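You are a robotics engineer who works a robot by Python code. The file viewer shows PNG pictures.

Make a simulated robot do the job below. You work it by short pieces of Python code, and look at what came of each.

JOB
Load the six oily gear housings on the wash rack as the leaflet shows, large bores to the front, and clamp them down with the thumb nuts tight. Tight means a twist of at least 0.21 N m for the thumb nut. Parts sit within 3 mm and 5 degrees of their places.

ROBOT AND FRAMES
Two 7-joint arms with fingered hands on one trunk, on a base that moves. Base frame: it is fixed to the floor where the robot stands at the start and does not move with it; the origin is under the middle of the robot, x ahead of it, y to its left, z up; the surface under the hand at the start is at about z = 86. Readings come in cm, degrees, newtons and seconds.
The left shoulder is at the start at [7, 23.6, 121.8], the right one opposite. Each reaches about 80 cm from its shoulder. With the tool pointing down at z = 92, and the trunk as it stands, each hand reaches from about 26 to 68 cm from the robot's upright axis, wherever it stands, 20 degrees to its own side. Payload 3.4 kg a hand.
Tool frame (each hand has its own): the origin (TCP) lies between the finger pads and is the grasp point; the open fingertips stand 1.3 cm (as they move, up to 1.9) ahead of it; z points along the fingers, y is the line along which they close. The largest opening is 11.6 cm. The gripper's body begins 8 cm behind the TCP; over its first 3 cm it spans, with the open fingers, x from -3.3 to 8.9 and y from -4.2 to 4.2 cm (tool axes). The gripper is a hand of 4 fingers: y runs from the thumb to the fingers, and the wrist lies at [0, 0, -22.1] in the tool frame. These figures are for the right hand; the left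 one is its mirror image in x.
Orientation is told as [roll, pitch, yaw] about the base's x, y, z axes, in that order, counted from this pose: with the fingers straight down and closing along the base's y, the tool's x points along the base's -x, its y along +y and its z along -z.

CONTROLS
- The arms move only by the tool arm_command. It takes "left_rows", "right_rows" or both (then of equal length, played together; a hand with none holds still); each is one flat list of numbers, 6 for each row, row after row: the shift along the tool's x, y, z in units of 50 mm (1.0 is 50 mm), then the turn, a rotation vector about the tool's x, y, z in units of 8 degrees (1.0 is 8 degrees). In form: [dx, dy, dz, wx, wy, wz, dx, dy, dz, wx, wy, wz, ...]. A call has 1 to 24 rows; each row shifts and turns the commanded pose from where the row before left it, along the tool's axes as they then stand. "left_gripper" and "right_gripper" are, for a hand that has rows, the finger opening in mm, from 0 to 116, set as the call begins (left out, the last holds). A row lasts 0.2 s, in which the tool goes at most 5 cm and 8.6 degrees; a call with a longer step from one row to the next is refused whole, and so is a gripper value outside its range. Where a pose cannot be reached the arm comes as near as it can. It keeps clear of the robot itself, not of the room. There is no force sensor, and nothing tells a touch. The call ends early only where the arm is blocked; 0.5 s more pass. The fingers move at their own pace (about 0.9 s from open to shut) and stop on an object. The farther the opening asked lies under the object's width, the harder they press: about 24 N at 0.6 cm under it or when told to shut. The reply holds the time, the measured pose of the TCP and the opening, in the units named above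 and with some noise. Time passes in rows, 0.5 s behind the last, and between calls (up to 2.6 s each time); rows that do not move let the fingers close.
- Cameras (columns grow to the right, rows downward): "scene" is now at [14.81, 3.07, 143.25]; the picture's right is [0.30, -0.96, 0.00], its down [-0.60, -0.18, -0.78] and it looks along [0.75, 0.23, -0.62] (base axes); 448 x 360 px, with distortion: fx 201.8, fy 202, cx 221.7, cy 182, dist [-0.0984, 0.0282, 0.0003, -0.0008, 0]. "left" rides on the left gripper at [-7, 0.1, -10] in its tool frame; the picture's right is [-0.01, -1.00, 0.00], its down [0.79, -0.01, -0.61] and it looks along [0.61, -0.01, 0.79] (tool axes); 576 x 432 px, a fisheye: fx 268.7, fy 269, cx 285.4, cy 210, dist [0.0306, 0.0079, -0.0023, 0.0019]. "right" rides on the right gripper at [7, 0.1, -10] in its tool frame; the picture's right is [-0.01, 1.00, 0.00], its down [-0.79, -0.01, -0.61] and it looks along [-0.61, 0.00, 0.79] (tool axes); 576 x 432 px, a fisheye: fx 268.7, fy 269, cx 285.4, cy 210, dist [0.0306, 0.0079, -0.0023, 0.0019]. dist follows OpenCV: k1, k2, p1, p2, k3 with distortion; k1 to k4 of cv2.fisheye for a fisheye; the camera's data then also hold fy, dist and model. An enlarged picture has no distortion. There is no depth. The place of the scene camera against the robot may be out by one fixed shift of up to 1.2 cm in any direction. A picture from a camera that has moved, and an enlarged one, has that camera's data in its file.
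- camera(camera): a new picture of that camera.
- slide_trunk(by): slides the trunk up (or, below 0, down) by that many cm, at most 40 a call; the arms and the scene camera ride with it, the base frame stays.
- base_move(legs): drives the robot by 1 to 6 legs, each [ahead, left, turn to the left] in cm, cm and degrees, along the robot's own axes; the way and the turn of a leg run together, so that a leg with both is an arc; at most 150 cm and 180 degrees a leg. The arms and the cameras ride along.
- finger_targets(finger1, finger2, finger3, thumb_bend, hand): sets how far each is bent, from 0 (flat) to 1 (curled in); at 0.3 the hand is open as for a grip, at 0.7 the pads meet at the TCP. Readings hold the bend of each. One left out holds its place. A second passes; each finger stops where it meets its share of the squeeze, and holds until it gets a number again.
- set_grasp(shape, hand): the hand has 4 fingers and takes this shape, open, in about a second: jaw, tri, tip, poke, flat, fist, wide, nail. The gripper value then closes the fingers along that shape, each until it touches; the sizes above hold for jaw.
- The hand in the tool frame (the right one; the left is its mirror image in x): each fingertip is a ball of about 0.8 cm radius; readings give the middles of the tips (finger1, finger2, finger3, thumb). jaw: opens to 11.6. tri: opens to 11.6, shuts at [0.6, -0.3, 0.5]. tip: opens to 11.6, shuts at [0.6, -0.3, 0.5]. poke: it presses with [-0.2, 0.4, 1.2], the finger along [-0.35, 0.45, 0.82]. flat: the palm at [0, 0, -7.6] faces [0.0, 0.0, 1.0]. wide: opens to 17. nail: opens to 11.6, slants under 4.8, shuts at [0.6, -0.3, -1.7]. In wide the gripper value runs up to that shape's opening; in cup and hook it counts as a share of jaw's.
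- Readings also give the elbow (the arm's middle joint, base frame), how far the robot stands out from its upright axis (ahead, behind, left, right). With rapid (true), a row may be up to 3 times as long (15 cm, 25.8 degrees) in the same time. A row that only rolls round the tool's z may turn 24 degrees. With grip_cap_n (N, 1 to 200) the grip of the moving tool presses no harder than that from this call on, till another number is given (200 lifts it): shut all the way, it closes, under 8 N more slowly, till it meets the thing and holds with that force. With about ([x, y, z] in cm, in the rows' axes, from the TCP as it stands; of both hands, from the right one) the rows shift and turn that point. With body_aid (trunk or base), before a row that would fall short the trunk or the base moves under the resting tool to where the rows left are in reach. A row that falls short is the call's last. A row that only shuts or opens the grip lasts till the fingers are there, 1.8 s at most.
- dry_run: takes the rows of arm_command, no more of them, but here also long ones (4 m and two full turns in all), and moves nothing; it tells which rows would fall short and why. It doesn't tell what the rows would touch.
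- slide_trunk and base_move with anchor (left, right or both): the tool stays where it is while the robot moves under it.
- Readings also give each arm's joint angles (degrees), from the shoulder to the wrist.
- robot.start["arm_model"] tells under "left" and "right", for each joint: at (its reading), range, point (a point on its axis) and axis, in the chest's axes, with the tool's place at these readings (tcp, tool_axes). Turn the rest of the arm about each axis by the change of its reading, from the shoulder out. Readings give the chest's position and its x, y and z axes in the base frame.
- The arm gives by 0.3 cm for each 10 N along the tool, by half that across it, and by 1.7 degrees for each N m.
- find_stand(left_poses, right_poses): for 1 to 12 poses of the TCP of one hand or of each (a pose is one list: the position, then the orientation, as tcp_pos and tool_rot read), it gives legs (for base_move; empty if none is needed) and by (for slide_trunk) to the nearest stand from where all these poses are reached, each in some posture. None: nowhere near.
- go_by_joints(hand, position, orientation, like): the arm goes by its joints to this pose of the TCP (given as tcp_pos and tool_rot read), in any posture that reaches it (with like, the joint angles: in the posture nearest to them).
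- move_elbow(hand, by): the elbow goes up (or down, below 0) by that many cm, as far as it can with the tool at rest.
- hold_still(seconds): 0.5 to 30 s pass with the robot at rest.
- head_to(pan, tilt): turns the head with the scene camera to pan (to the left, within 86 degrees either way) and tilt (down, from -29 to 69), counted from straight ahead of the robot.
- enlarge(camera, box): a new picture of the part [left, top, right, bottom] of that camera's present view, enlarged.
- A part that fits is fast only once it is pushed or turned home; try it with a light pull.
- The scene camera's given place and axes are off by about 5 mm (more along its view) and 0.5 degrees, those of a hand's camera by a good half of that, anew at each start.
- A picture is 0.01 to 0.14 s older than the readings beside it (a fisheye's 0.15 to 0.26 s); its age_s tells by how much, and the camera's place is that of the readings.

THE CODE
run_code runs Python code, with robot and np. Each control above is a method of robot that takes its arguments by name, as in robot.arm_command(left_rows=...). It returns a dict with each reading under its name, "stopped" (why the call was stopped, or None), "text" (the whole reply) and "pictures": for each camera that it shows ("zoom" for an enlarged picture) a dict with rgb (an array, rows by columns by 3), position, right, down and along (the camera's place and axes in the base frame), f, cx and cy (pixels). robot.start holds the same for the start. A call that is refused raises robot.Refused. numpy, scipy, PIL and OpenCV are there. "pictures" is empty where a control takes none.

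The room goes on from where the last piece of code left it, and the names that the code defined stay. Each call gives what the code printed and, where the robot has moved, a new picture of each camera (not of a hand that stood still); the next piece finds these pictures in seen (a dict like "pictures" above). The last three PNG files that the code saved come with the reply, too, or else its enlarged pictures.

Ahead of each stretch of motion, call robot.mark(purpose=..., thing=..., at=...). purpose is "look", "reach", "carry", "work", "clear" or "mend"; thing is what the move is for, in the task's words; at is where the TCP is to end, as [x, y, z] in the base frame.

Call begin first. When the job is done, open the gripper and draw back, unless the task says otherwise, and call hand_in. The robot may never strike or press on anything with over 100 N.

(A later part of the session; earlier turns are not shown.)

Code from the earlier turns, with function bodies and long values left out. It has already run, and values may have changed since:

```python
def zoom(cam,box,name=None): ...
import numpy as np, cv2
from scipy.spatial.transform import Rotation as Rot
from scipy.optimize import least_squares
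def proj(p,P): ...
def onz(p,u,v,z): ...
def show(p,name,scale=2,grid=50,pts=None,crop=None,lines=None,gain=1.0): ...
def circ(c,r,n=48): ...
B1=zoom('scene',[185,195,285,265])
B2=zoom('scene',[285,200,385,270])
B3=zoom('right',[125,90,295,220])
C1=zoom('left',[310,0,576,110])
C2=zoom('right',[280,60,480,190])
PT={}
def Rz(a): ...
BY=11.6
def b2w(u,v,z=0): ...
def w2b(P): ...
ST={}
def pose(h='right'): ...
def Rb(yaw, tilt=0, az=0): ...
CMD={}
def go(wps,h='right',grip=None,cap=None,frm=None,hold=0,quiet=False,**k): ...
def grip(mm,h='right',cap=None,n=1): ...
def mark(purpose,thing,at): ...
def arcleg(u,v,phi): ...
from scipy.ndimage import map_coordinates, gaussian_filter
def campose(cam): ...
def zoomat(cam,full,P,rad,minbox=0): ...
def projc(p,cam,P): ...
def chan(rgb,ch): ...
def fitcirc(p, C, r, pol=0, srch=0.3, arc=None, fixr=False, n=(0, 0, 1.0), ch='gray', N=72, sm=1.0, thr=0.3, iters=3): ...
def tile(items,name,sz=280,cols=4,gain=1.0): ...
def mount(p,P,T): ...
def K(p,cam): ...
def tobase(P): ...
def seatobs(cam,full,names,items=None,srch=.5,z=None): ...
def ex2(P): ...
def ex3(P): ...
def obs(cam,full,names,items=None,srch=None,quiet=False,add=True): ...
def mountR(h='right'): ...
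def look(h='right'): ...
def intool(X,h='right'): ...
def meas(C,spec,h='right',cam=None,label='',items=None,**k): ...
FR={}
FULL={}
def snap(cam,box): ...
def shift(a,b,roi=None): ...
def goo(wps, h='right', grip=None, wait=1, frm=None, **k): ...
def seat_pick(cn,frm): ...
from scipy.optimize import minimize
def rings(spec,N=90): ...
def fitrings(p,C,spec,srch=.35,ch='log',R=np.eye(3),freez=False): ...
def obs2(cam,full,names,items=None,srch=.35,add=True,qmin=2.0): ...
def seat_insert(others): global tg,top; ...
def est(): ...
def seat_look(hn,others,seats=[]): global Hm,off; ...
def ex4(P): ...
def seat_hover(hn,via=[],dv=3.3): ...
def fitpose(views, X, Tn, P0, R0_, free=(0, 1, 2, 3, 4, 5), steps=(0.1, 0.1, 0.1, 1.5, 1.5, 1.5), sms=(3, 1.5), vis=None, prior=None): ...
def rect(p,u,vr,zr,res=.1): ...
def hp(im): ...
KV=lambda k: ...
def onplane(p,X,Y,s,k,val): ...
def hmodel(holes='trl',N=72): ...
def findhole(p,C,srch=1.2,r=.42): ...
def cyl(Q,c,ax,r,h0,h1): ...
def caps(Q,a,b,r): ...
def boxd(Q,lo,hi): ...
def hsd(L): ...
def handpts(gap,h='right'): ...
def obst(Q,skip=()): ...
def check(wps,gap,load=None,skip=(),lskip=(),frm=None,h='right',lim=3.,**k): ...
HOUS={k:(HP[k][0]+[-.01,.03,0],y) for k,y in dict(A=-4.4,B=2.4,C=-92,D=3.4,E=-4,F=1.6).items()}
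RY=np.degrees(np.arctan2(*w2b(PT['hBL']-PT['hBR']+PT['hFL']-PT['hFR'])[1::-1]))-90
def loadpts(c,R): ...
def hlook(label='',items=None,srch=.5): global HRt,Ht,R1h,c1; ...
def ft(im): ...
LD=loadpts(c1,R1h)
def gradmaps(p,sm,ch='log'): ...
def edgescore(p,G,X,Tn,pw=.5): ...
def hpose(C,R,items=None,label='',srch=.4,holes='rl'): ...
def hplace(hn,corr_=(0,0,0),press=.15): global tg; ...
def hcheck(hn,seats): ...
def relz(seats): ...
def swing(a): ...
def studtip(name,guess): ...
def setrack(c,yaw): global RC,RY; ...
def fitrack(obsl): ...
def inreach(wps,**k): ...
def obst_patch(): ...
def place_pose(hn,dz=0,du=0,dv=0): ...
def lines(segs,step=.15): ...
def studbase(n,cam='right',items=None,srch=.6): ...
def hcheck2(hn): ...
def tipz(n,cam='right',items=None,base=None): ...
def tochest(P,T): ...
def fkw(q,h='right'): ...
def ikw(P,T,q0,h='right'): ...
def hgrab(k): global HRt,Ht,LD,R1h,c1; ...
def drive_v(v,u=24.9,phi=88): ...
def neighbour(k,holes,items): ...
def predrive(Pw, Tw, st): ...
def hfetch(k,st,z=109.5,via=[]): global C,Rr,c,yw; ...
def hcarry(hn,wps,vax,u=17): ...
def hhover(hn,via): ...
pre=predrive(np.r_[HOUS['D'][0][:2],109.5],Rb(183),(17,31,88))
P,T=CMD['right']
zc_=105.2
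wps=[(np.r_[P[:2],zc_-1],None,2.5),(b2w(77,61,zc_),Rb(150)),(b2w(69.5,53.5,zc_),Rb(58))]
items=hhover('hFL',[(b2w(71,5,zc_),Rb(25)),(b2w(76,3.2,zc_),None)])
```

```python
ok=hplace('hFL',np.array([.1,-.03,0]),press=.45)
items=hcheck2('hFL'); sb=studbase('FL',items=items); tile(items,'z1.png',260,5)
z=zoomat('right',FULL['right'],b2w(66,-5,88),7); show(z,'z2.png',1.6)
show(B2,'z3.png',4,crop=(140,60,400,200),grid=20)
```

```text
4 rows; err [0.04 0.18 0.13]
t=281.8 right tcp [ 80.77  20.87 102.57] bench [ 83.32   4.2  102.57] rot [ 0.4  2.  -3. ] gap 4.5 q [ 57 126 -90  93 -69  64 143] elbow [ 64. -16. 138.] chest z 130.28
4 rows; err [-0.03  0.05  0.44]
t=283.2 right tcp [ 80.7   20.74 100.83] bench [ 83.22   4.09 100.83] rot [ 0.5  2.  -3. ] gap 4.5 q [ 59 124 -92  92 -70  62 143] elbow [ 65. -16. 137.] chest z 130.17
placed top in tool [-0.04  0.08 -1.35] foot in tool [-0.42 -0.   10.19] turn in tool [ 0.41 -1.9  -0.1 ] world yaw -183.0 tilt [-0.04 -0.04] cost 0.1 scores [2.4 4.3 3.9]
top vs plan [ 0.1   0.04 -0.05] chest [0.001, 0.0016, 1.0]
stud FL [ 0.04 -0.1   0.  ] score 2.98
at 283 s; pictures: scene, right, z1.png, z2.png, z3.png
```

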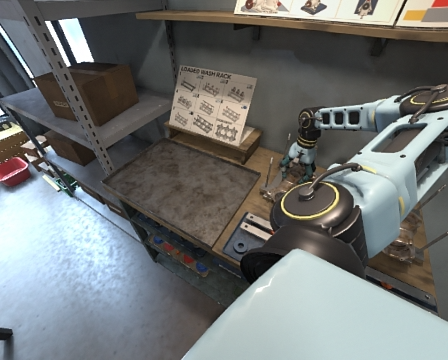

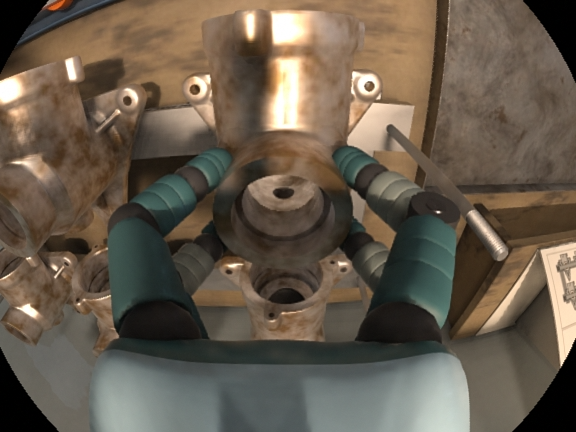

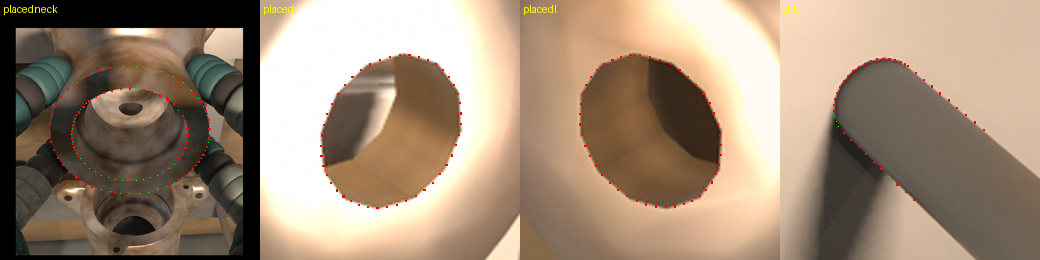

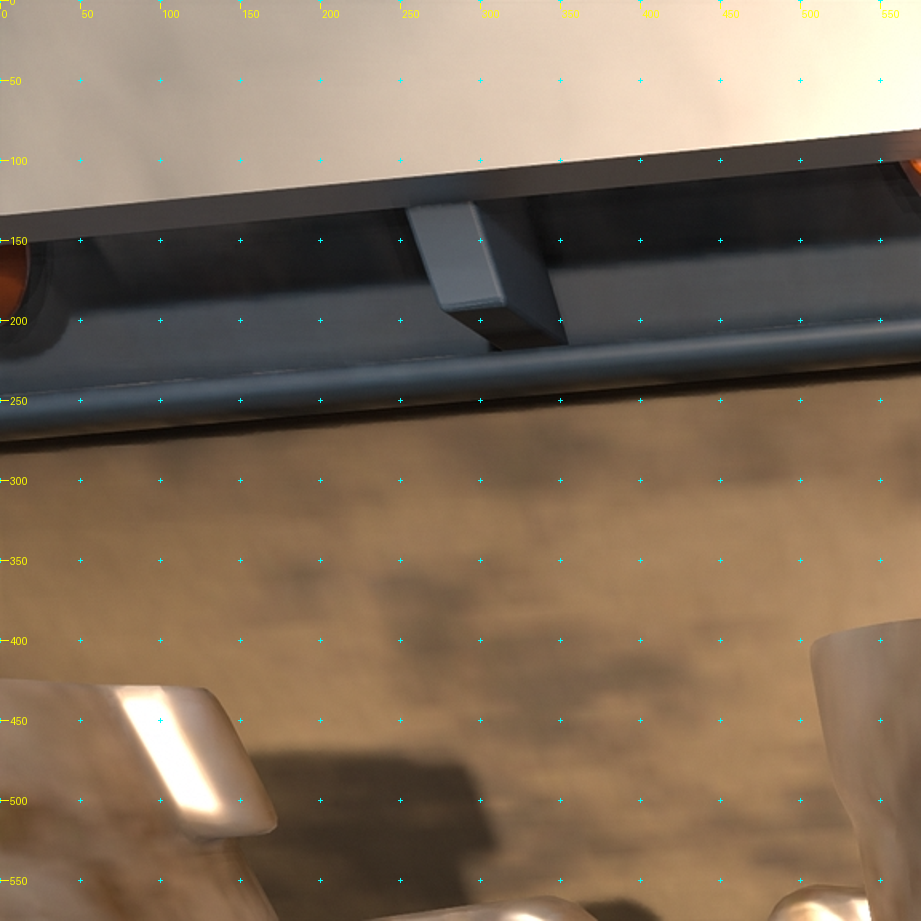

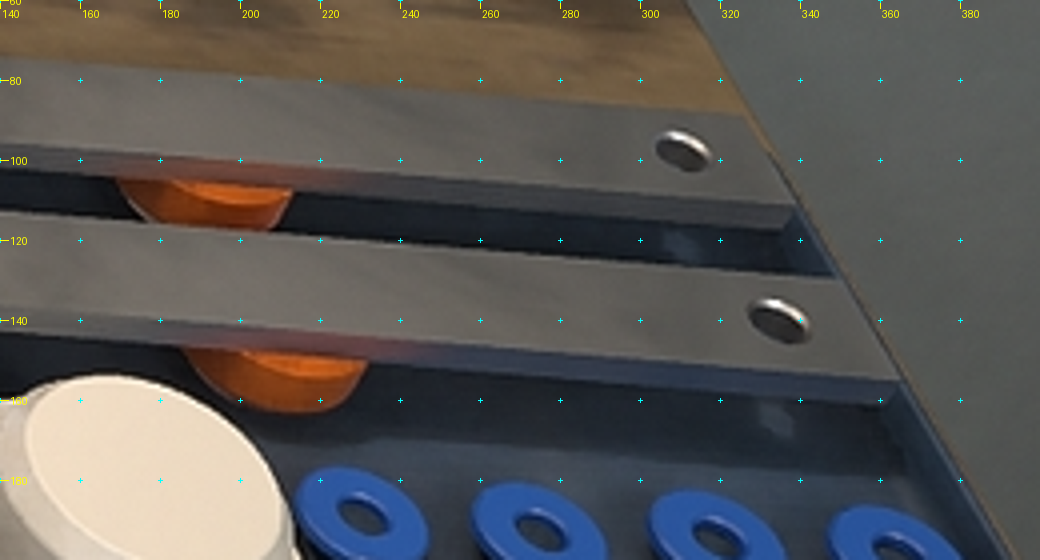

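```python
HOUS['FL']=(PT['hFL']+[0,0,12.78],180+RY)
b2c=K(B2,'scene'); zt=PT['b1R'][2]+.1; print('top z',zt,[w2b(PT[n]) for n in ('b1L','b1R','b2L','b2R')])
f=lambda X,Y,z:w2b(onz(b2c,X/4+140,Y/4+60,z))
print(f(838,277,zt),f(899,381,zt),f(745,113,zt),f(795,205,zt))
u1=f(899,381,zt)[0]; print('bottom',onplane(b2c,890/4+140,403/4+60,1,0,u1))
b3c=K(B3,'right'); g=lambda X,Y,z:w2b(onz(b3c,X/2,Y/2,z))
print('edges',g(800,678,zt),g(800,766,zt),g(800,823,zt),g(800,897,zt))
items=[]
c1_=K(C1,'left'); c2_=K(C2,'right')
show(C2,'z1.png',5,crop=(200,310,400,450),grid=20); show(B1,'z2.png',6,crop=(140,60,320,170),grid=20); show(C1,'z3.png',5,crop=(380,40,576,200),grid=20)
```

```text
top z 89.2896748649144 [array([62.23, 12.55, 89.19]), array([ 61.92, -43.46,  89.19]), array([66.83, 12.52, 89.19]), array([ 66.52, -43.49,  89.19])]
[ 63.39 -45.27  89.29] [ 60.72 -45.24  89.29] [ 67.97 -45.39  89.29] [ 65.34 -45.28  89.29]
bottom [ 60.72 -45.38  88.59]
edges [ 60.41 -26.98  89.29] [ 63.38 -28.    89.29] [ 65.43 -28.7   89.29] [ 68.26 -29.68  89.29]
at 283 s; pictures: z1.png, z2.png, z3.png
```

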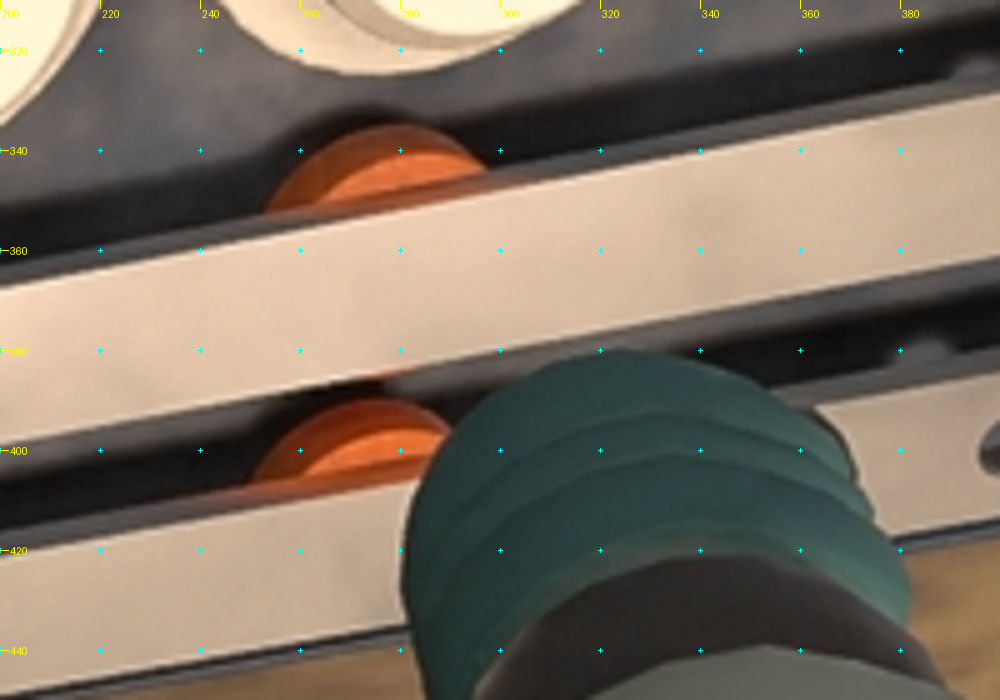

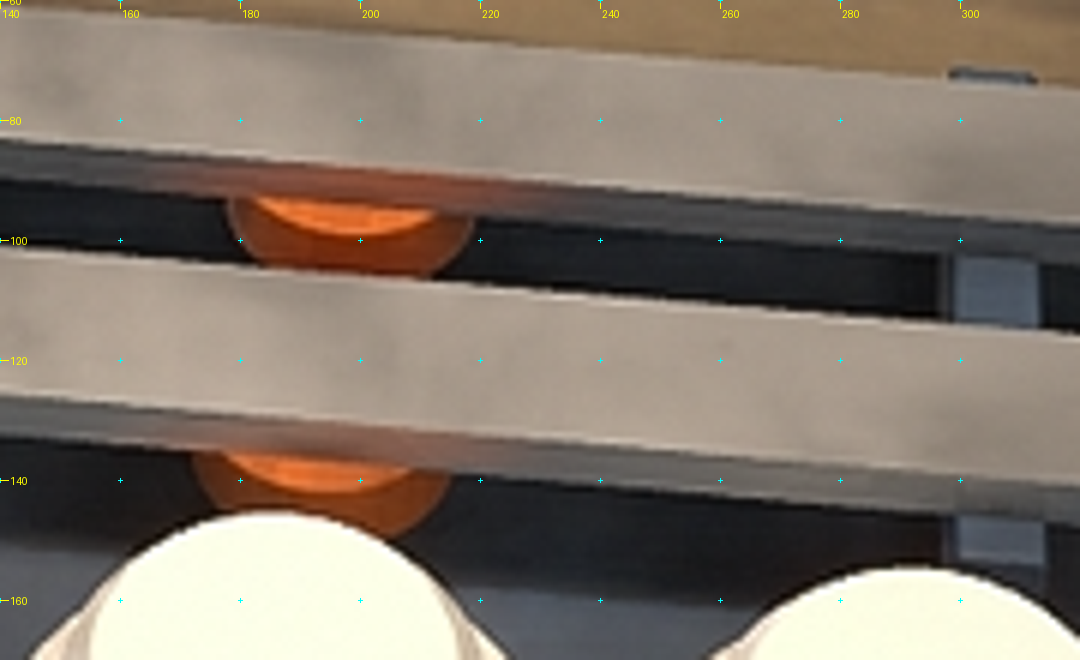

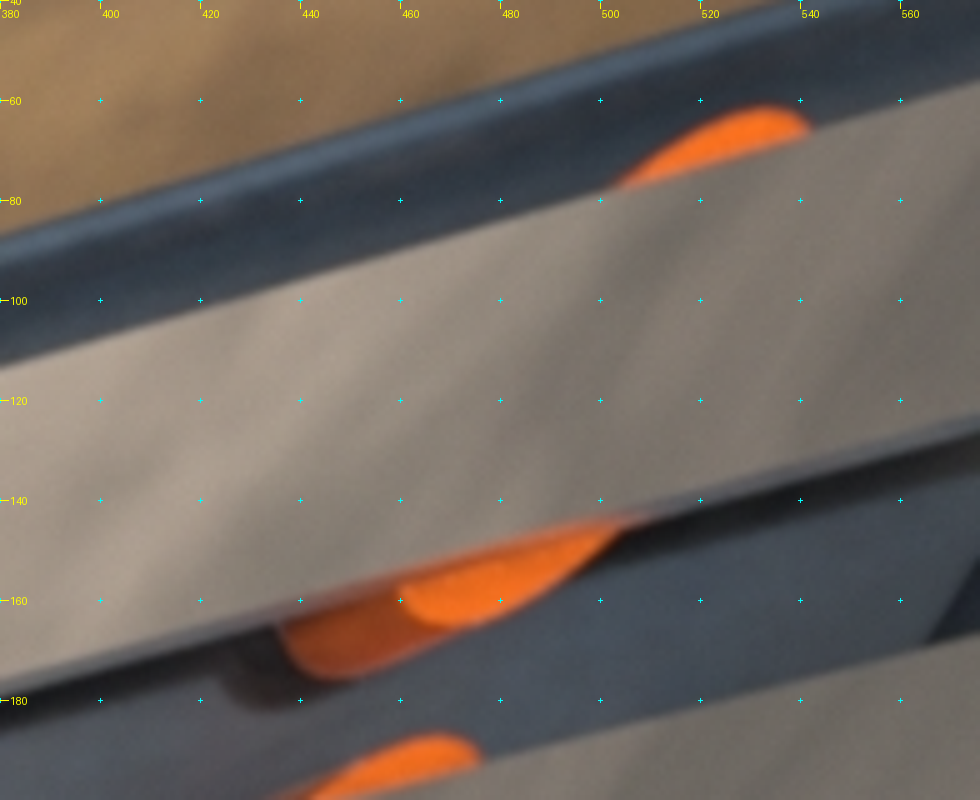

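```python
BC={k:(PT[k+'L']+PT[k+'R'])/2 for k in ('b1','b2')}; BYW={k:np.degrees(np.arctan2(*w2b(PT[k+'L']-PT[k+'R'])[1::-1])) for k in BC}; print({k:w2b(v) for k,v in BC.items()},BYW)
st=(24.7,-35.5,88); end=(BC['b2']+[0,0,6.5],Rb(BYW['b2'])); pre=predrive(*end,st); P,T=CMD['right']; print(w2b(pre[0]))
wps=[(P+[0,0,5],None,3),(b2w(69,8,105),Rb(50)),pre]
check(wps,7.2,rad=4); check([end],4.5,frm=pre)
if inreach(wps,rad=4):
    mark('reach','clamp bar',BC['b2']+[0,0,.25])
    goo(wps[:1]+[(b2w(76,6,106),Rb(22))]+wps[1:],grip=66,rad=4,w=8.4)
    drive_v(st[1],st[0],st[2])
```

```text
{'b1': array([ 62.07, -15.46,  89.19]), 'b2': array([ 66.68, -15.48,  89.19])} {'b1': np.float64(89.68965685425941), 'b2': np.float64(89.67644063853746)}
[58.93 10.32 95.69]
clearance: {'hand-studFL': (2.4, [83.0, 4.0, 101.0]), 'hand-FL': (0.4, [83.0, 4.0, 101.0])}
clearance: {'hand-FM': (0.7, [67.0, -15.0, 96.0])}
dry 16 rows: every row is in reach
16 rows; err [-0.16  0.08  0.41]
t=287.9 right tcp [55.49 22.04 96.1 ] bench [58.79 10.43 96.1 ] rot [ 0.1 -0.6 89.5] gap 6.72 q [  52  119  -91  139 -106   53  114] elbow [ 66. -13. 137.] chest z 130.32
leg [-25.5  -8.7  -0.1] base [ 24.58 -35.6   88.07] odo [31.01, -30.3, 99.6] [ 24.28 -35.92   0.  ]
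t=290.3 right tcp [68.33 -1.62 96.09] bench [ 66.61 -15.33  96.09] rot [ 0.1 -0.6 89.5] gap 6.72 q [  52  119  -91  139 -106   53  114] elbow [ 73. -39. 137.] chest z 130.4
at 290 s; pictures: scene, right, left
```

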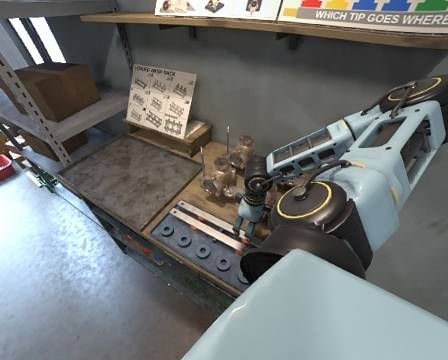

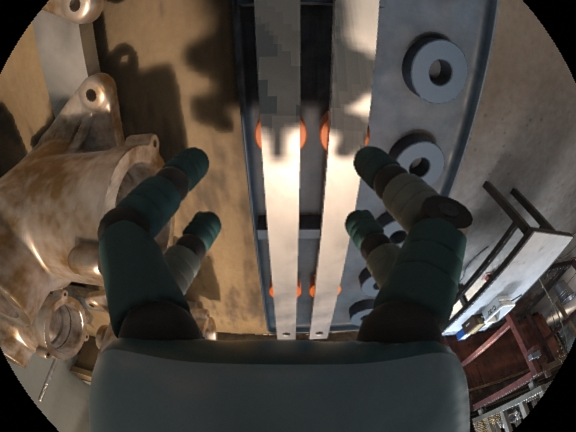

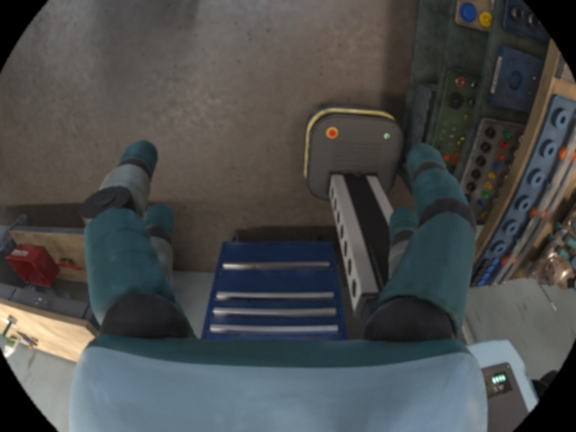

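```python
fr=look(); z=zoom('right',[215,60,385,200]); zc=K(z,'right'); BZ1=z
def prof(p,org,R,xs,ys,z,ch='log'):
    g=gaussian_filter(chan(p['rgb'],ch),1); X=np.array([[x,y,z] for x in xs for y in ys])@R.T+org; q=proj(p,X)-.5
    return map_coordinates(g,[q[:,1],q[:,0]],order=1).reshape(len(xs),len(ys))
Rbar=Rz(BY+BYW['b2']); ys=np.arange(-3,8,.02); org=BC['b2']+[0,0,.1]
from scipy.signal import find_peaks
for xs in (np.arange(-5,-3,.1),np.arange(3,5,.1)):
    d=np.gradient(prof(zc,org,Rbar,xs,ys,0).mean(0)); pk,_=find_peaks(np.abs(d),height=1.0); print([(round(ys[i],2),round(d[i],1)) for i in pk])
fs_=[]
for k in ('b2','b1'):
    f=fitcirc(zc,BC[k]+[0,0,-.6],1.85,srch=.3,ch='red',pol=1,arc=[(60,120),(240,300)]); fs_.append(f); print(k,Rbar.T@(f['C']-BC[k]),f['r'],f['frac'])
tile([(z,fs_,'pads')],'z1.png',900)
items=[]; o=obs2('right',fr,['b2L','b1L'],items,add=False,srch=.5); tile(items,'z2.png',300)
```

```text
[(np.float64(-2.82), np.float64(-1.6)), (np.float64(-2.72), np.float64(-2.9)), (np.float64(-2.54), np.float64(5.9)), (np.float64(-2.3), np.float64(3.8)), (np.float64(-2.12), np.float64(-4.6)), (np.float64(-1.46), np.float64(-1.5)), (np.float64(-1.26), np.float64(21.4)), (np.float64(1.34), np.float64(-19.7)), (np.float64(1.54), np.float64(2.8)), (np.float64(1.64), np.float64(1.1)), (np.float64(2.92), np.float64(-1.1)), (np.float64(3.0), np.float64(-1.8)), (np.float64(3.08), np.float64(1.1)), (np.float64(3.2), np.float64(14.7)), (np.float64(3.34), np.float64(3.6)), (np.float64(5.94), np.float64(-4.1)), (np.float64(6.78), np.float64(-13.8)), (np.float64(6.86), np.float64(-14.0)), (np.float64(6.94), np.float64(-14.0)), (np.float64(7.04), np.float64(-13.9)), (np.float64(7.18), np.float64(-13.8))]
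[(np.float64(-2.54), np.float64(-6.1)), (np.float64(-2.46), np.float64(5.3)), (np.float64(-2.34), np.float64(-5.9)), (np.float64(-2.2), np.float64(-1.5)), (np.float64(-1.82), np.float64(1.8)), (np.float64(-1.26), np.float64(15.0)), (np.float64(1.34), np.float64(-16.1)), (np.float64(2.94), np.float64(-8.6)), (np.float64(3.2), np.float64(17.6)), (np.float64(3.34), np.float64(14.5)), (np.float64(5.94), np.float64(-12.9)), (np.float64(6.82), np.float64(-1.1)), (np.float64(6.94), np.float64(-1.5)), (np.float64(7.0), np.float64(-1.6)), (np.float64(7.08), np.float64(3.7)), (np.float64(7.38), np.float64(-1.9)), (np.float64(7.58), np.float64(-1.0)), (np.float64(7.76), np.float64(-1.4))]
b2 [-0.15  0.04 -0.6 ] 1.7986576518094566 1.0
b1 [-0.12  0.01 -0.6 ] 1.7955952184285535 0.6428571428571429
right b2L ok  [-0.  -0.1  0. ] score 2.83 q 4.02
right b1L ok  [ 0.01 -0.11  0.  ] score 2.99 q 4.15
at 290 s; pictures: z1.png, z2.png
```

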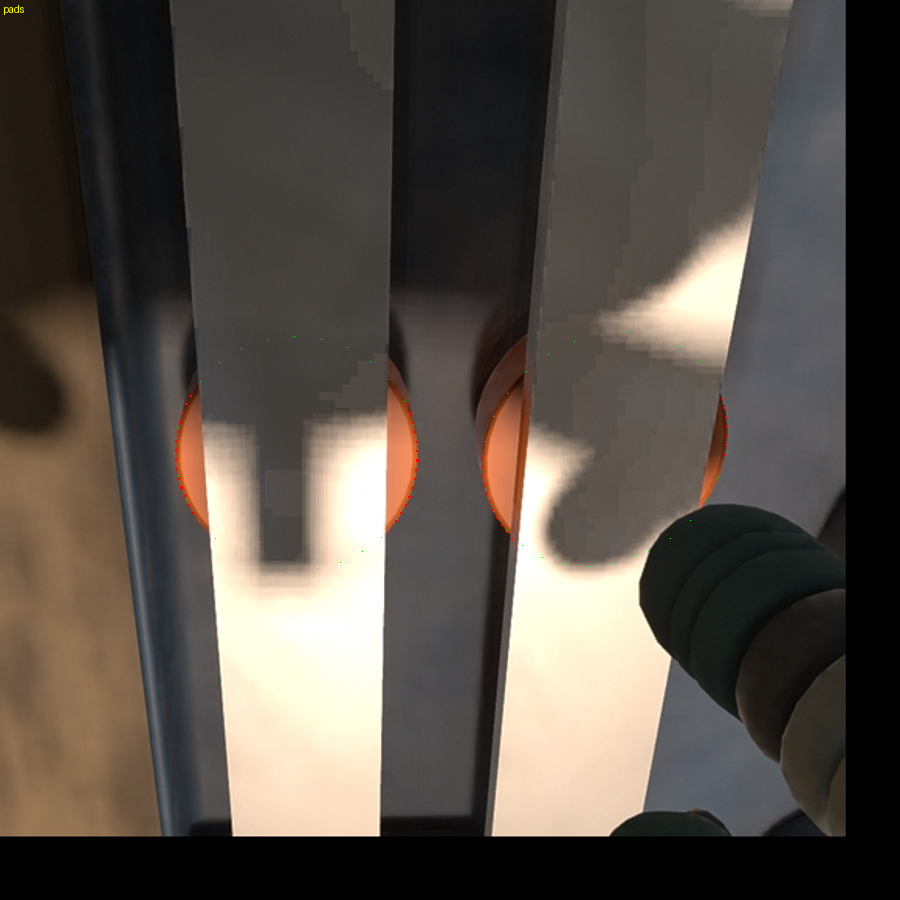

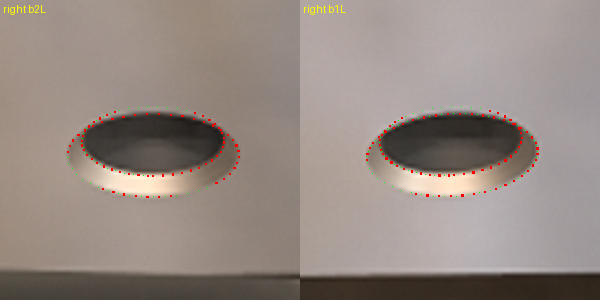

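```python
def tipfit(tips,items=None):
    P,T=FR['right']; out=[]
    for t in tips:
        c=P+T@t; z=zoomat('right',FULL['right'],c,1.5); zc=K(z,'right'); d=c-zc['position']; L=np.linalg.norm(d); d/=L
        ax=T@np.array([0,-np.sign(t[1])*.5,.87]); a=ax-d*(ax@d); a/=np.linalg.norm(a); b=np.cross(d,a)
        an=np.radians(np.linspace(-85,85,60)); U=np.cos(an)[:,None]*a+np.sin(an)[:,None]*b; s=np.linspace(.5,1.15,80)
        g=gaussian_filter(chan(z['rgb'],'log'),1.2); g2=gaussian_filter(100*(np.log(z['rgb'][...,0]+8.)-np.log(z['rgb'][...,1]+8.)),1.2)
        q=proj(zc,(c+U[:,None,:]*s[None,:,None]).reshape(-1,3))-.5; I=map_coordinates(g2,[q[:,1],q[:,0]],order=1).reshape(60,80)
        dI=np.gradient(I,axis=1); k=dI.argmax(1); E=c+U*s[k][:,None]; xy=np.c_[(E-c)@a,(E-c)@b]
        f=least_squares(lambda x:np.linalg.norm(xy-x[:2],axis=1)-x[2],[0,0,.8],loss='cauchy',f_scale=.02); cc=c+f.x[0]*a+f.x[1]*b
        print(np.round(t,2),'r %.3f'%f.x[2],'shift',T.T@(cc-c),'res %.3f'%np.median(np.abs(f.fun))); out.append((zc['position'],(cc-zc['position'])/np.linalg.norm(cc-zc['position']),t,f.x[2]))
        if items is not None: items.append((z,dict(ring=proj(zc,c+.8*np.vstack([U,-U])),pts=proj(zc,E)),''))
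    s=least_squares(lambda x:np.concatenate([np.cross(P+T@(t+x)-o,d) for o,d,t,_ in out]),np.zeros(3)); print('hand offset in my tool frame',s.x,s.fun.round(2)); return s.x
g_=ST['right_finger_gap']/2+.8; print(ST['right_fingertips'])
items=[]; tipfit([np.array([sx*1.9,sy*g_,.48]) for sx in (1,-1) for sy in (1,-1)],items); tile(items,'z1.png',300,gain=1.5)
```

```text
[[1.94, 4.11, 0.49], [-1.86, 4.11, 0.53], [-1.96, -4.25, 0.57], [1.9, -4.15, 0.5]]
[1.9  4.16 0.48] r 0.759 shift [-0.04 -0.05 -0.  ] res 0.007
[ 1.9  -4.16  0.48] r 0.787 shift [-0.02  0.06  0.02] res 0.005
[-1.9   4.16  0.48] r 0.807 shift [0.02 0.02 0.01] res 0.006
[-1.9  -4.16  0.48] r 0.811 shift [0.01 0.04 0.03] res 0.007
hand offset in my tool frame [-0.07  0.02  0.11] [ 0.03 -0.02 -0.02 -0.01  0.    0.   -0.01  0.03  0.03 -0.01 -0.01 -0.01]
at 290 s; pictures: z1.png
```

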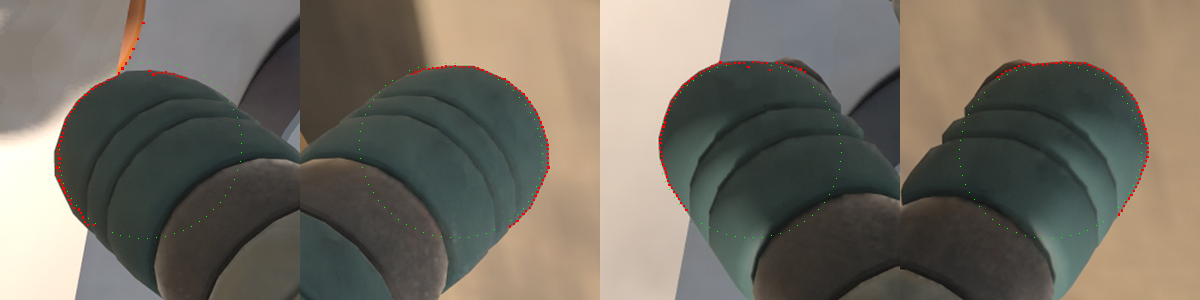

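```python
HOFF=np.array([-.07,.02,.1])
def barfit(c,R,label='',items=None,xr=((-9,-2.6),(3.4,11)),srch=.5):
    # c: middle of the bar's top face, R: x along the bar. Edges give side, height, yaw and pitch; the pad gives the place along it
    z=zoom('right',[200,40,380,335]); zc=K(z,'right')
    X,Tn=lines([((a,y,0),(b,y,0)) for a,b in xr for y in (1.3,-1.3)],.15); X2,T2=rings([(1.8,-.7,(58,122)),(1.8,-.7,(238,302))],30)
    Gm=gradmaps(zc,2); g=np.arange(-srch,srch+.01,.03); sc=[edgescore(zc,Gm,(X+[0,y,0])@R.T+c,Tn@R.T).mean() for y in g]; c=c+R@[0,g[np.argmax(sc)],0]
    def f(x): return c+R@[0,x[0],x[1]],R@Rot.from_rotvec(np.radians([0,x[2],x[3]])).as_matrix()
    x=np.zeros(4)
    for sm in (2.5,1.1):
        Gm=gradmaps(zc,sm)
        def cost(x): p,r=f(x); return -edgescore(zc,Gm,X@r.T+p,Tn@r.T).mean()
        for rep in (1,-1): s=minimize(cost,x,method='Nelder-Mead',options=dict(initial_simplex=np.vstack([x,x+rep*np.diag([.04,.15,.6,.3])]),xatol=.002,fatol=1e-5)); x=s.x
    p,r=f(x); z2=zoomat('right',FULL['right'],p,3); z2c=K(z2,'right'); Gm=gradmaps(z2c,1.5); g=np.arange(-.8,.8,.01)
    sc=[edgescore(z2c,Gm,(X2+[a,0,0])@r.T+p,T2@r.T).mean() for a in g]; p=p+r@[g[np.argmax(sc)],0,0]
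    if items is not None: items+=[(z,dict(ring=proj(zc,X@r.T+p)),label),(z2,dict(ring=proj(z2c,X2@r.T+p)),label)]
    P,T=FR['right']; print(label,'middle in tool',intool(p),'axis in tool (deg)',np.degrees(T.T@r[:,0])[1:],'world yaw %.2f pitch %.2f'%(np.degrees(np.arctan2(r[1,0],r[0,0]))-BY,np.degrees(r[2,0])),'scores %.1f %.1f'%(-s.fun,max(sc)))
    return p,r
cb=BC['b2']+[0,0,.1]+Rbar@[-.15,.04,0]; Tb=Rb(BYW['b2'])
tg=cb+[0,0,.08]+Rbar@[0,-.18,0]-Tb@(HOFF*[1,1,-1])
mark('reach','clamp bar',tg)
go([(tg+[0,0,2.2],Tb,2),(tg,Tb,.9)],frm=FR['right'],grip=34,rad=.5,ramp=1.5)
look(); items=[]; cb,Rb2=barfit(cb,Rbar,'down',items); print(ST['right_fingertips']); tile(items,'z1.png',600)
```

```text
7 rows; err [0.05 0.   0.05]
t=292.3 right tcp [68.68 -1.94 89.32] bench [ 66.89 -15.71  89.32] rot [ 0.  -0.1 89.5] gap 3.18 q [  47  108  -99  130 -117   45  121] elbow [ 75. -35. 134.] chest z 130.39
down middle in tool [-0.02  0.31 -0.04] axis in tool (deg) [ 0.21 -0.1 ] world yaw 89.73 pitch 0.19 scores 3.7 4.2
[[1.96, 2.4, 0.27], [-1.9, 2.37, 0.46], [-1.85, -2.48, 0.59], [1.92, -2.46, 0.52]]
at 292 s; pictures: scene, right, z1.png
```

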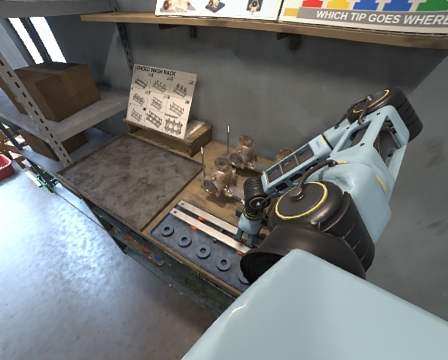

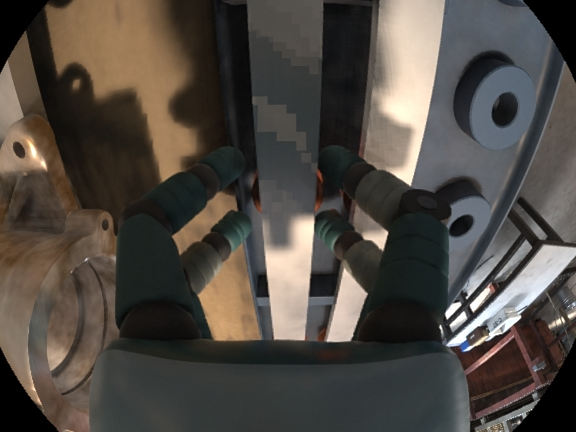

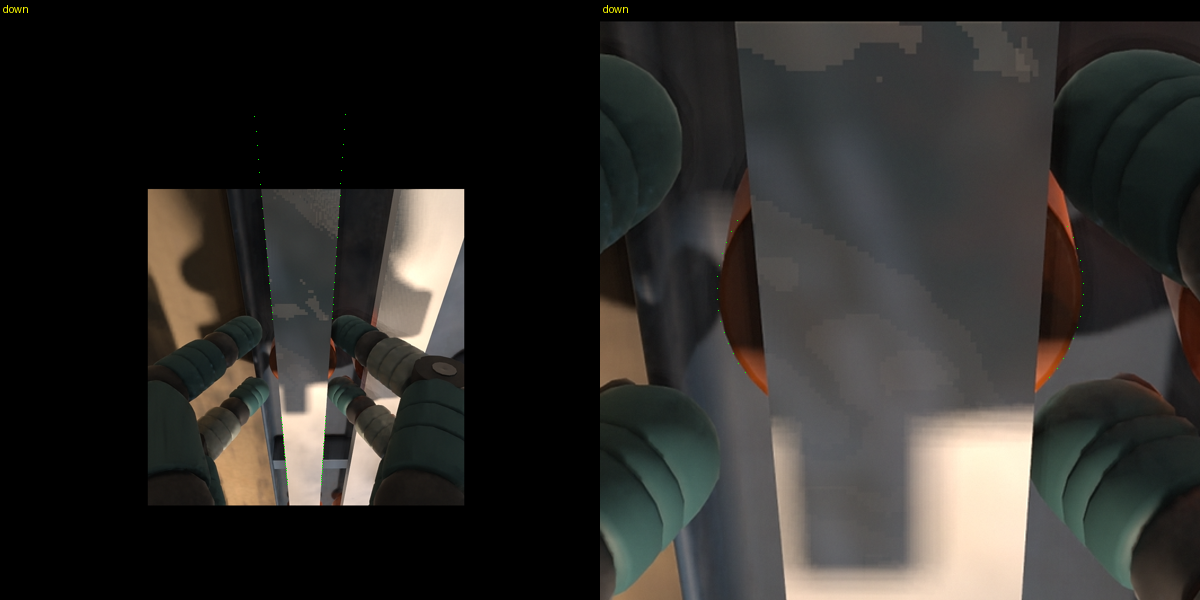

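```python
grip(0,cap=200)
look(); cb,Rb2=barfit(cb,Rb2,'gripped')
mark('carry','clamp bar',PT['hBM']+[0,0,14])
P,T=CMD['right']
go([(P+[0,0,2.5],None)],frm=CMD['right'],v=1,ramp=1.5)
def blook(label='',items=None):
    global cb,Rb2,Bt,BRt
    look(); P,T=FR['right']; cb,Rb2=barfit(P+T@Bt,T@BRt,label,items); Bt=intool(cb); BRt=T.T@Rb2
Bt=T.T@(cb-FR['right'][0]); BRt=T.T@Rb2
items=[]; blook('lifted',items); tile(items,'z1.png',500)
```

```text
gap 2.16 bend [0.63, 0.62, 0.64, 0.63] tips [[1.91, 1.88, 0.43], [-1.86, 1.93, 0.47], [-1.85, -1.63, 0.46], [1.88, -1.6, 0.41]]
gripped middle in tool [-0.01  0.17 -0.16] axis in tool (deg) [ 0.11 -0.07] world yaw 89.57 pitch 0.20 scores 3.7 4.2
4 rows; err [0.04 0.08 0.04]
t=296.1 right tcp [68.67 -1.86 91.81] bench [ 66.89 -15.63  91.81] rot [-0.1 -0.1 89.5] gap 2.16 q [  48  112  -96  134 -114   47  118] elbow [ 75. -36. 135.] chest z 130.35
lifted middle in tool [-0.05  0.18 -0.11] axis in tool (deg) [-0.09  0.09] world yaw 89.44 pitch -0.04 scores 3.4 4.2
at 296 s; pictures: scene, right, z1.png
```

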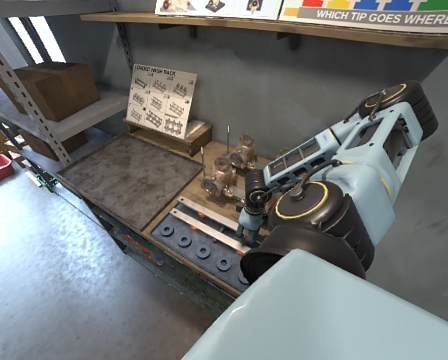

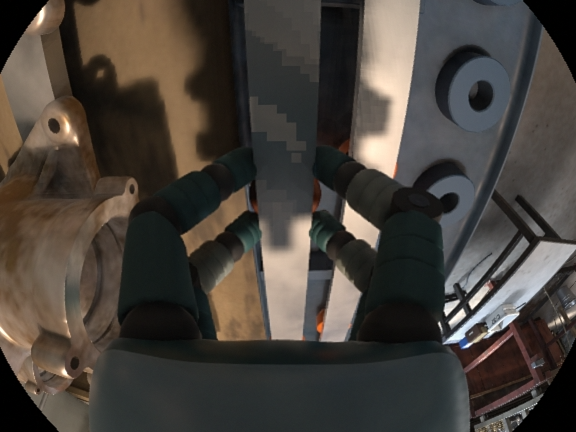

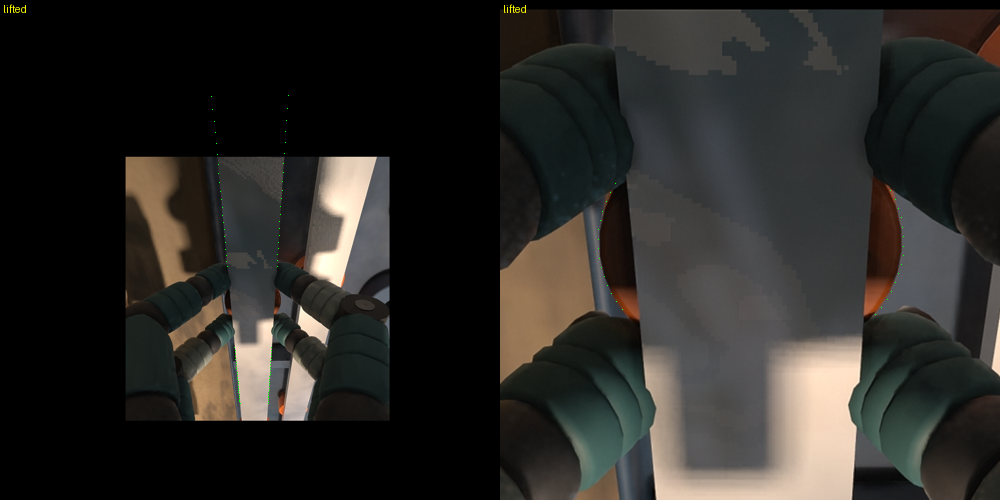

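```python
def barpts():
    X=[[x,y,z] for x in np.arange(-29.9,30,1.) for y in (-1.3,1.3) for z in (0,-.7)]
    for c_ in (-18.5,0,18.5): X+=[[c_+1.8*np.cos(a),1.8*np.sin(a),-1.8] for a in np.arange(0,6.28,.5)]
    return np.array(X)@BRt.T+Bt
def bar_pose(row,dz):
    Rw=Rz(BY+RY+90); T=Rw@BRt.T; return np.r_[PT['h'+row+'M'][:2],PT['tBL'][2]+.7+dz]-T@Bt,T
pp,Tp=bar_pose('B',.9); zc_=pp[2]+.9
wps=[(b2w(67.3,-15.6,98),None,3),(b2w(71,-15.5,zc_-1),None),(b2w(78,-15.3,zc_),Tp),(pp+b2w(-5,0,.8),Tp),(pp,Tp,2.5)]
check(wps,2.2,barpts(),rad=3,lskip=('kit',)); inreach(wps+[bar_pose('B',-2.8)],rad=3)
items=[]
for cam in ('scene','left'):
    FULL[cam]=campose(cam)
    for n in ('FL','BL','FR','BR'):
        q=projc(FULL[cam],cam,PT['t'+n]); z=zoomat(cam,FULL[cam],PT['t'+n],2.5); print(cam,n,q,z['f'])
        items.append((z,dict(ring=proj(K(z,cam),np.vstack([circ(PT['t'+n],.29),circ(PT['t'+n]-[0,0,1.5],.4)]))),cam+n))
tile(items,'z1.png',280)
```

```text
clearance: {'hand-BM': (3.0, [102.0, -15.0, 107.0]), 'hand-FM': (0.5, [67.0, -16.0, 97.0]), 'hand-kit': (1.4, [67.0, -16.0, 92.0]), 'load-studFL': (1.5, [83.0, -15.0, 107.0]), 'load-studBL': (0.8, [101.0, -15.0, 107.0]), 'load-studFR': (1.5, [83.0, -15.0, 107.0]), 'load-studBR': (0.8, [101.0, -15.0, 107.0]), 'load-BM': (2.6, [102.0, -15.0, 107.0]), 'load-BL': (2.6, [102.0, -15.0, 107.0]), 'load-BR': (2.6, [102.0, -15.0, 107.0]), 'load-FR': (2.3, [70.0, -16.0, 103.0]), 'load-FM': (2.9, [70.0, -16.0, 104.0])}
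dry 16 rows: every row is in reach
scene FL [202.05 147.36] 2890.8
scene BL [228.69 125.84] 2890.8
scene FR [357.53 210.83] 2890.8
scene BR [364.53 172.66] 2890.8
left FL [669.21 156.53] 2148.7
left BL [685.06 165.74] 2148.7
left FR [556.03 308.6 ] 2148.7
left BR [583.47 299.97] 2148.7
at 296 s; pictures: scene, z1.png
```

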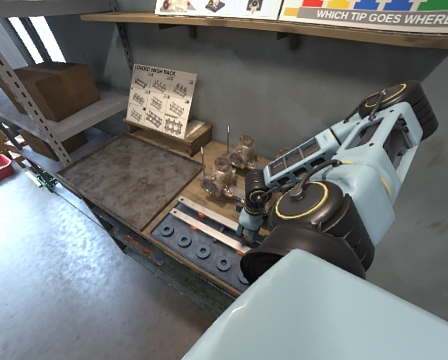

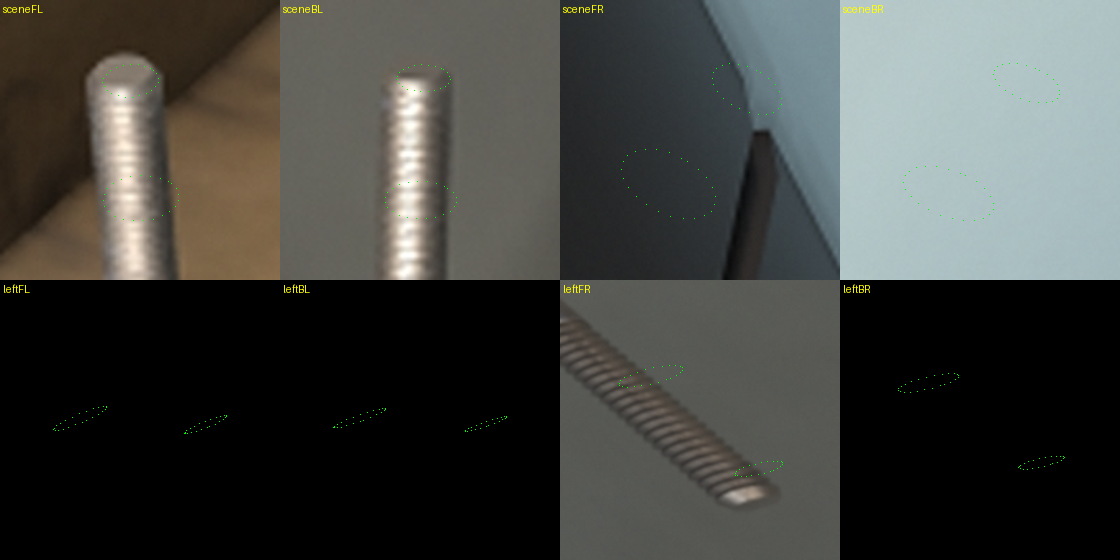

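```python
import inspect
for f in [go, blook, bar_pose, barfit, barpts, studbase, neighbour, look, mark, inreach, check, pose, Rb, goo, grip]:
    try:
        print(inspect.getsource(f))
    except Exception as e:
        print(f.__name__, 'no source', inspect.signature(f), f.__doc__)
print(wps)
print(CMD['right'])
print({k:np.round(w2b(v),2) for k,v in PT.items()} if True else '')
```

```text
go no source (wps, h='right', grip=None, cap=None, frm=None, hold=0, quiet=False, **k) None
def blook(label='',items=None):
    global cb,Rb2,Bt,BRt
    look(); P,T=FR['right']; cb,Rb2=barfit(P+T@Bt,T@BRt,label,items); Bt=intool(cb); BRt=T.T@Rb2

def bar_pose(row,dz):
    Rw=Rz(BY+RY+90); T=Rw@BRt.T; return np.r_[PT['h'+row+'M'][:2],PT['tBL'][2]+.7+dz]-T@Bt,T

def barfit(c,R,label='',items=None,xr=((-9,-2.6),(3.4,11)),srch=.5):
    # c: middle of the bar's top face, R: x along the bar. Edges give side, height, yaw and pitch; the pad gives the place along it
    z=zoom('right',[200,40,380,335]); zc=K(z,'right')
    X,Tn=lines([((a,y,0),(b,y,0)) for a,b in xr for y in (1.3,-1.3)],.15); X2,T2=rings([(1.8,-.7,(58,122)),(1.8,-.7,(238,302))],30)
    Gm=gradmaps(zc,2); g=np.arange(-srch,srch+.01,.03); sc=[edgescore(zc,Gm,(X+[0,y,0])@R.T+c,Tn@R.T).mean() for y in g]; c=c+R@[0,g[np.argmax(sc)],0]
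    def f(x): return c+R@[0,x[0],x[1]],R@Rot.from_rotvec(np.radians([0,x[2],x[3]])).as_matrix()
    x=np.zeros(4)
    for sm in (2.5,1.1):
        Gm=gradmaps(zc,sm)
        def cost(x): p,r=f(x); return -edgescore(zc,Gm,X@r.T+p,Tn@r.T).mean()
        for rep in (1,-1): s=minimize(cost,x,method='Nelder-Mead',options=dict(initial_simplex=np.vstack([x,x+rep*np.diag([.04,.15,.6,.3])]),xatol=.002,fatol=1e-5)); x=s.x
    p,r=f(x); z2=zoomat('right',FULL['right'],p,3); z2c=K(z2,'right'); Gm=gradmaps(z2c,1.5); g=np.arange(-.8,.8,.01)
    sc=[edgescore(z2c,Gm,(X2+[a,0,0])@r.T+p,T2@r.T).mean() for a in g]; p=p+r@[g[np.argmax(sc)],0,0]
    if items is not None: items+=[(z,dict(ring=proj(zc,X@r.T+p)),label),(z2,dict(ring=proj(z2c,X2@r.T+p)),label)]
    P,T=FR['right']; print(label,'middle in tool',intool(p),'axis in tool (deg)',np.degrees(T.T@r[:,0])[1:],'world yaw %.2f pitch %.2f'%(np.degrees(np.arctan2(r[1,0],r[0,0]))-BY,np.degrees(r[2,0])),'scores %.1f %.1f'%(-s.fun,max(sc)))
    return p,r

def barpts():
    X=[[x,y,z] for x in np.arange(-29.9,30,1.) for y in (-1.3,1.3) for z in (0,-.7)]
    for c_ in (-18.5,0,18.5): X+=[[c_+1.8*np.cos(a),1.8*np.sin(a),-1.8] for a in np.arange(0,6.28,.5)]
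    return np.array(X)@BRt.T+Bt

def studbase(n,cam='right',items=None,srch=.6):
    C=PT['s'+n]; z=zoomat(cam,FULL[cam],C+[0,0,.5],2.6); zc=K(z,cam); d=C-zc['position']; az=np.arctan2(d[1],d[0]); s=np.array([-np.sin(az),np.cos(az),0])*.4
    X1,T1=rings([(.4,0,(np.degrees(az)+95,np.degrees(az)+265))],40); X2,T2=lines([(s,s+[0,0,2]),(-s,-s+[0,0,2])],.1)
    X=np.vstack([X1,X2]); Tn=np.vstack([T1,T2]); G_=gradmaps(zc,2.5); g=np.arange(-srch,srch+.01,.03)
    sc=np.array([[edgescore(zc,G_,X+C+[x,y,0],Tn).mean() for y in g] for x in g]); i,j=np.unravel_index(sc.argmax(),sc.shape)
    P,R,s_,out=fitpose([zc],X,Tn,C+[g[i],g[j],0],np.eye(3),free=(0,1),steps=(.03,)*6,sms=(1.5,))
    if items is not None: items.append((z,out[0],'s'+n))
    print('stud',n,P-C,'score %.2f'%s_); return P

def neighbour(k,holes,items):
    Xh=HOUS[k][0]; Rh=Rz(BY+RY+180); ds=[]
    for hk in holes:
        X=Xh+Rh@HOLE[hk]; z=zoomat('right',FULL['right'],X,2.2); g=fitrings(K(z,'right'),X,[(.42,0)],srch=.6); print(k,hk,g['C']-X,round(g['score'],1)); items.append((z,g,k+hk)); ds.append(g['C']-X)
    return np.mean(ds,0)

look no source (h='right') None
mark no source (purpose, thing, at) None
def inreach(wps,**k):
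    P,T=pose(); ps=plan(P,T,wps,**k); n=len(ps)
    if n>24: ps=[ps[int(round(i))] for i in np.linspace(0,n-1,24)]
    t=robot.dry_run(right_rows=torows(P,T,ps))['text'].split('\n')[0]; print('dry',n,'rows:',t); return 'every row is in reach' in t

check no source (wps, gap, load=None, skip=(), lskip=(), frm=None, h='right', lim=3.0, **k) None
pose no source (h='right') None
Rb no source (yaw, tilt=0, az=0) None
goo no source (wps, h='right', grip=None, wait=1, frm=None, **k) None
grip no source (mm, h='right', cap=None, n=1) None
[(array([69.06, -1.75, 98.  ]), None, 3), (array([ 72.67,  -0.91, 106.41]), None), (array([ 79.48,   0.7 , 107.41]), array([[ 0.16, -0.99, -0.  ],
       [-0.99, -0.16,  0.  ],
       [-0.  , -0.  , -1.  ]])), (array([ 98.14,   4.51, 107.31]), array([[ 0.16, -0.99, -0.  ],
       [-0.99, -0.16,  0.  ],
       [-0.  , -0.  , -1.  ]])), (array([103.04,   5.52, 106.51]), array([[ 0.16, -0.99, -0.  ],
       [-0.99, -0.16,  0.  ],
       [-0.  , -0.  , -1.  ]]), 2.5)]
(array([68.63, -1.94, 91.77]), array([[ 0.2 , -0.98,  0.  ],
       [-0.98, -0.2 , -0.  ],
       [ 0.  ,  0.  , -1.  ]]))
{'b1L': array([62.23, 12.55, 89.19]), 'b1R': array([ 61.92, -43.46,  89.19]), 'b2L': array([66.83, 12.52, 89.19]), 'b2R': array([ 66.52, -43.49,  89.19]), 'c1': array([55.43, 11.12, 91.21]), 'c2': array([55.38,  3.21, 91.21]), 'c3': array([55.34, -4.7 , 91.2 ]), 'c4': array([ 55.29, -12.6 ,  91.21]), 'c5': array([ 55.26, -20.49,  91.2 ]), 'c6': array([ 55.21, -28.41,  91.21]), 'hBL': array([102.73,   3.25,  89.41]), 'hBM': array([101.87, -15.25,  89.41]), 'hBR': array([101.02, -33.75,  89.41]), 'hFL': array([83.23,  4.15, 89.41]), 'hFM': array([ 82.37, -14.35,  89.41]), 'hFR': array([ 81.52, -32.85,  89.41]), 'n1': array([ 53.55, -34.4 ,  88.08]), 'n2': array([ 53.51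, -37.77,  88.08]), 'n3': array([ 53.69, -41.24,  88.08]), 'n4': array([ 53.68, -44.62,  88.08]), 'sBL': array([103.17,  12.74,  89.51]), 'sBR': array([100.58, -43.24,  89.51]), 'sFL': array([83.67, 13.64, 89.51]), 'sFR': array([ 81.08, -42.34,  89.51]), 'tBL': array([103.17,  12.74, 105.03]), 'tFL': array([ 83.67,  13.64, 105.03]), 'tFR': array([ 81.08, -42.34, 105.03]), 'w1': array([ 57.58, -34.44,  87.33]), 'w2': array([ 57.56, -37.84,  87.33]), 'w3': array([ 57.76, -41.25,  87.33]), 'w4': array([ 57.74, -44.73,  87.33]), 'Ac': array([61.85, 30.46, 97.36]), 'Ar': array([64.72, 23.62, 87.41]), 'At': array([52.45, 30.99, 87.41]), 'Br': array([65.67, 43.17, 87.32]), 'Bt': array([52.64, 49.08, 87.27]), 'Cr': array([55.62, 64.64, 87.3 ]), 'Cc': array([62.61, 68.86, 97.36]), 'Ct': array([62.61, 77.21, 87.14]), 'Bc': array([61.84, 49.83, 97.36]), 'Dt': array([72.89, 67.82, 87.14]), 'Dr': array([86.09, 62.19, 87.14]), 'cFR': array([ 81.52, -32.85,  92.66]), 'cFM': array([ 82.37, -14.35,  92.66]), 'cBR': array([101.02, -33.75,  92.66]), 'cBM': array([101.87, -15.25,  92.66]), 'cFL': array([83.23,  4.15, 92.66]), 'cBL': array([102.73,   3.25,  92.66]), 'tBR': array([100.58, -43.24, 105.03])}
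at 296 s; pictures: none, as the robot has not moved
```

View /tmp

```text
4.0K	/tmp
```

```python
s=open('geo.py').read()
if inreach(wps,rad=3):
    mark('carry','clamp bar',wps[-1][0])
    r=go(wps,frm=CMD['right'],rad=3); print(r.get('stopped'))
    items=[]; blook('b2 over back studs',items)
    tile(items,'a.png',sz=400)
```

```text
dry 15 rows: every row is in reach
15 rows; err [ 0.12  0.09 -0.12]
t=299.9 right tcp [103.16   5.61 106.39] bench [102.18 -15.25 106.39] rot [ 0.1 -0.1 87.5] gap 2.09 q [ 56  98 -71  46 -76  83  38] elbow [ 76. -31. 132.] chest z 130.33
None
b2 over back studs middle in tool [-0.09  0.15 -0.02] axis in tool (deg) [-0.36  0.28] world yaw 87.19 pitch -0.21 scores 3.3 3.6
at 300 s; pictures: scene, right, a.png
```

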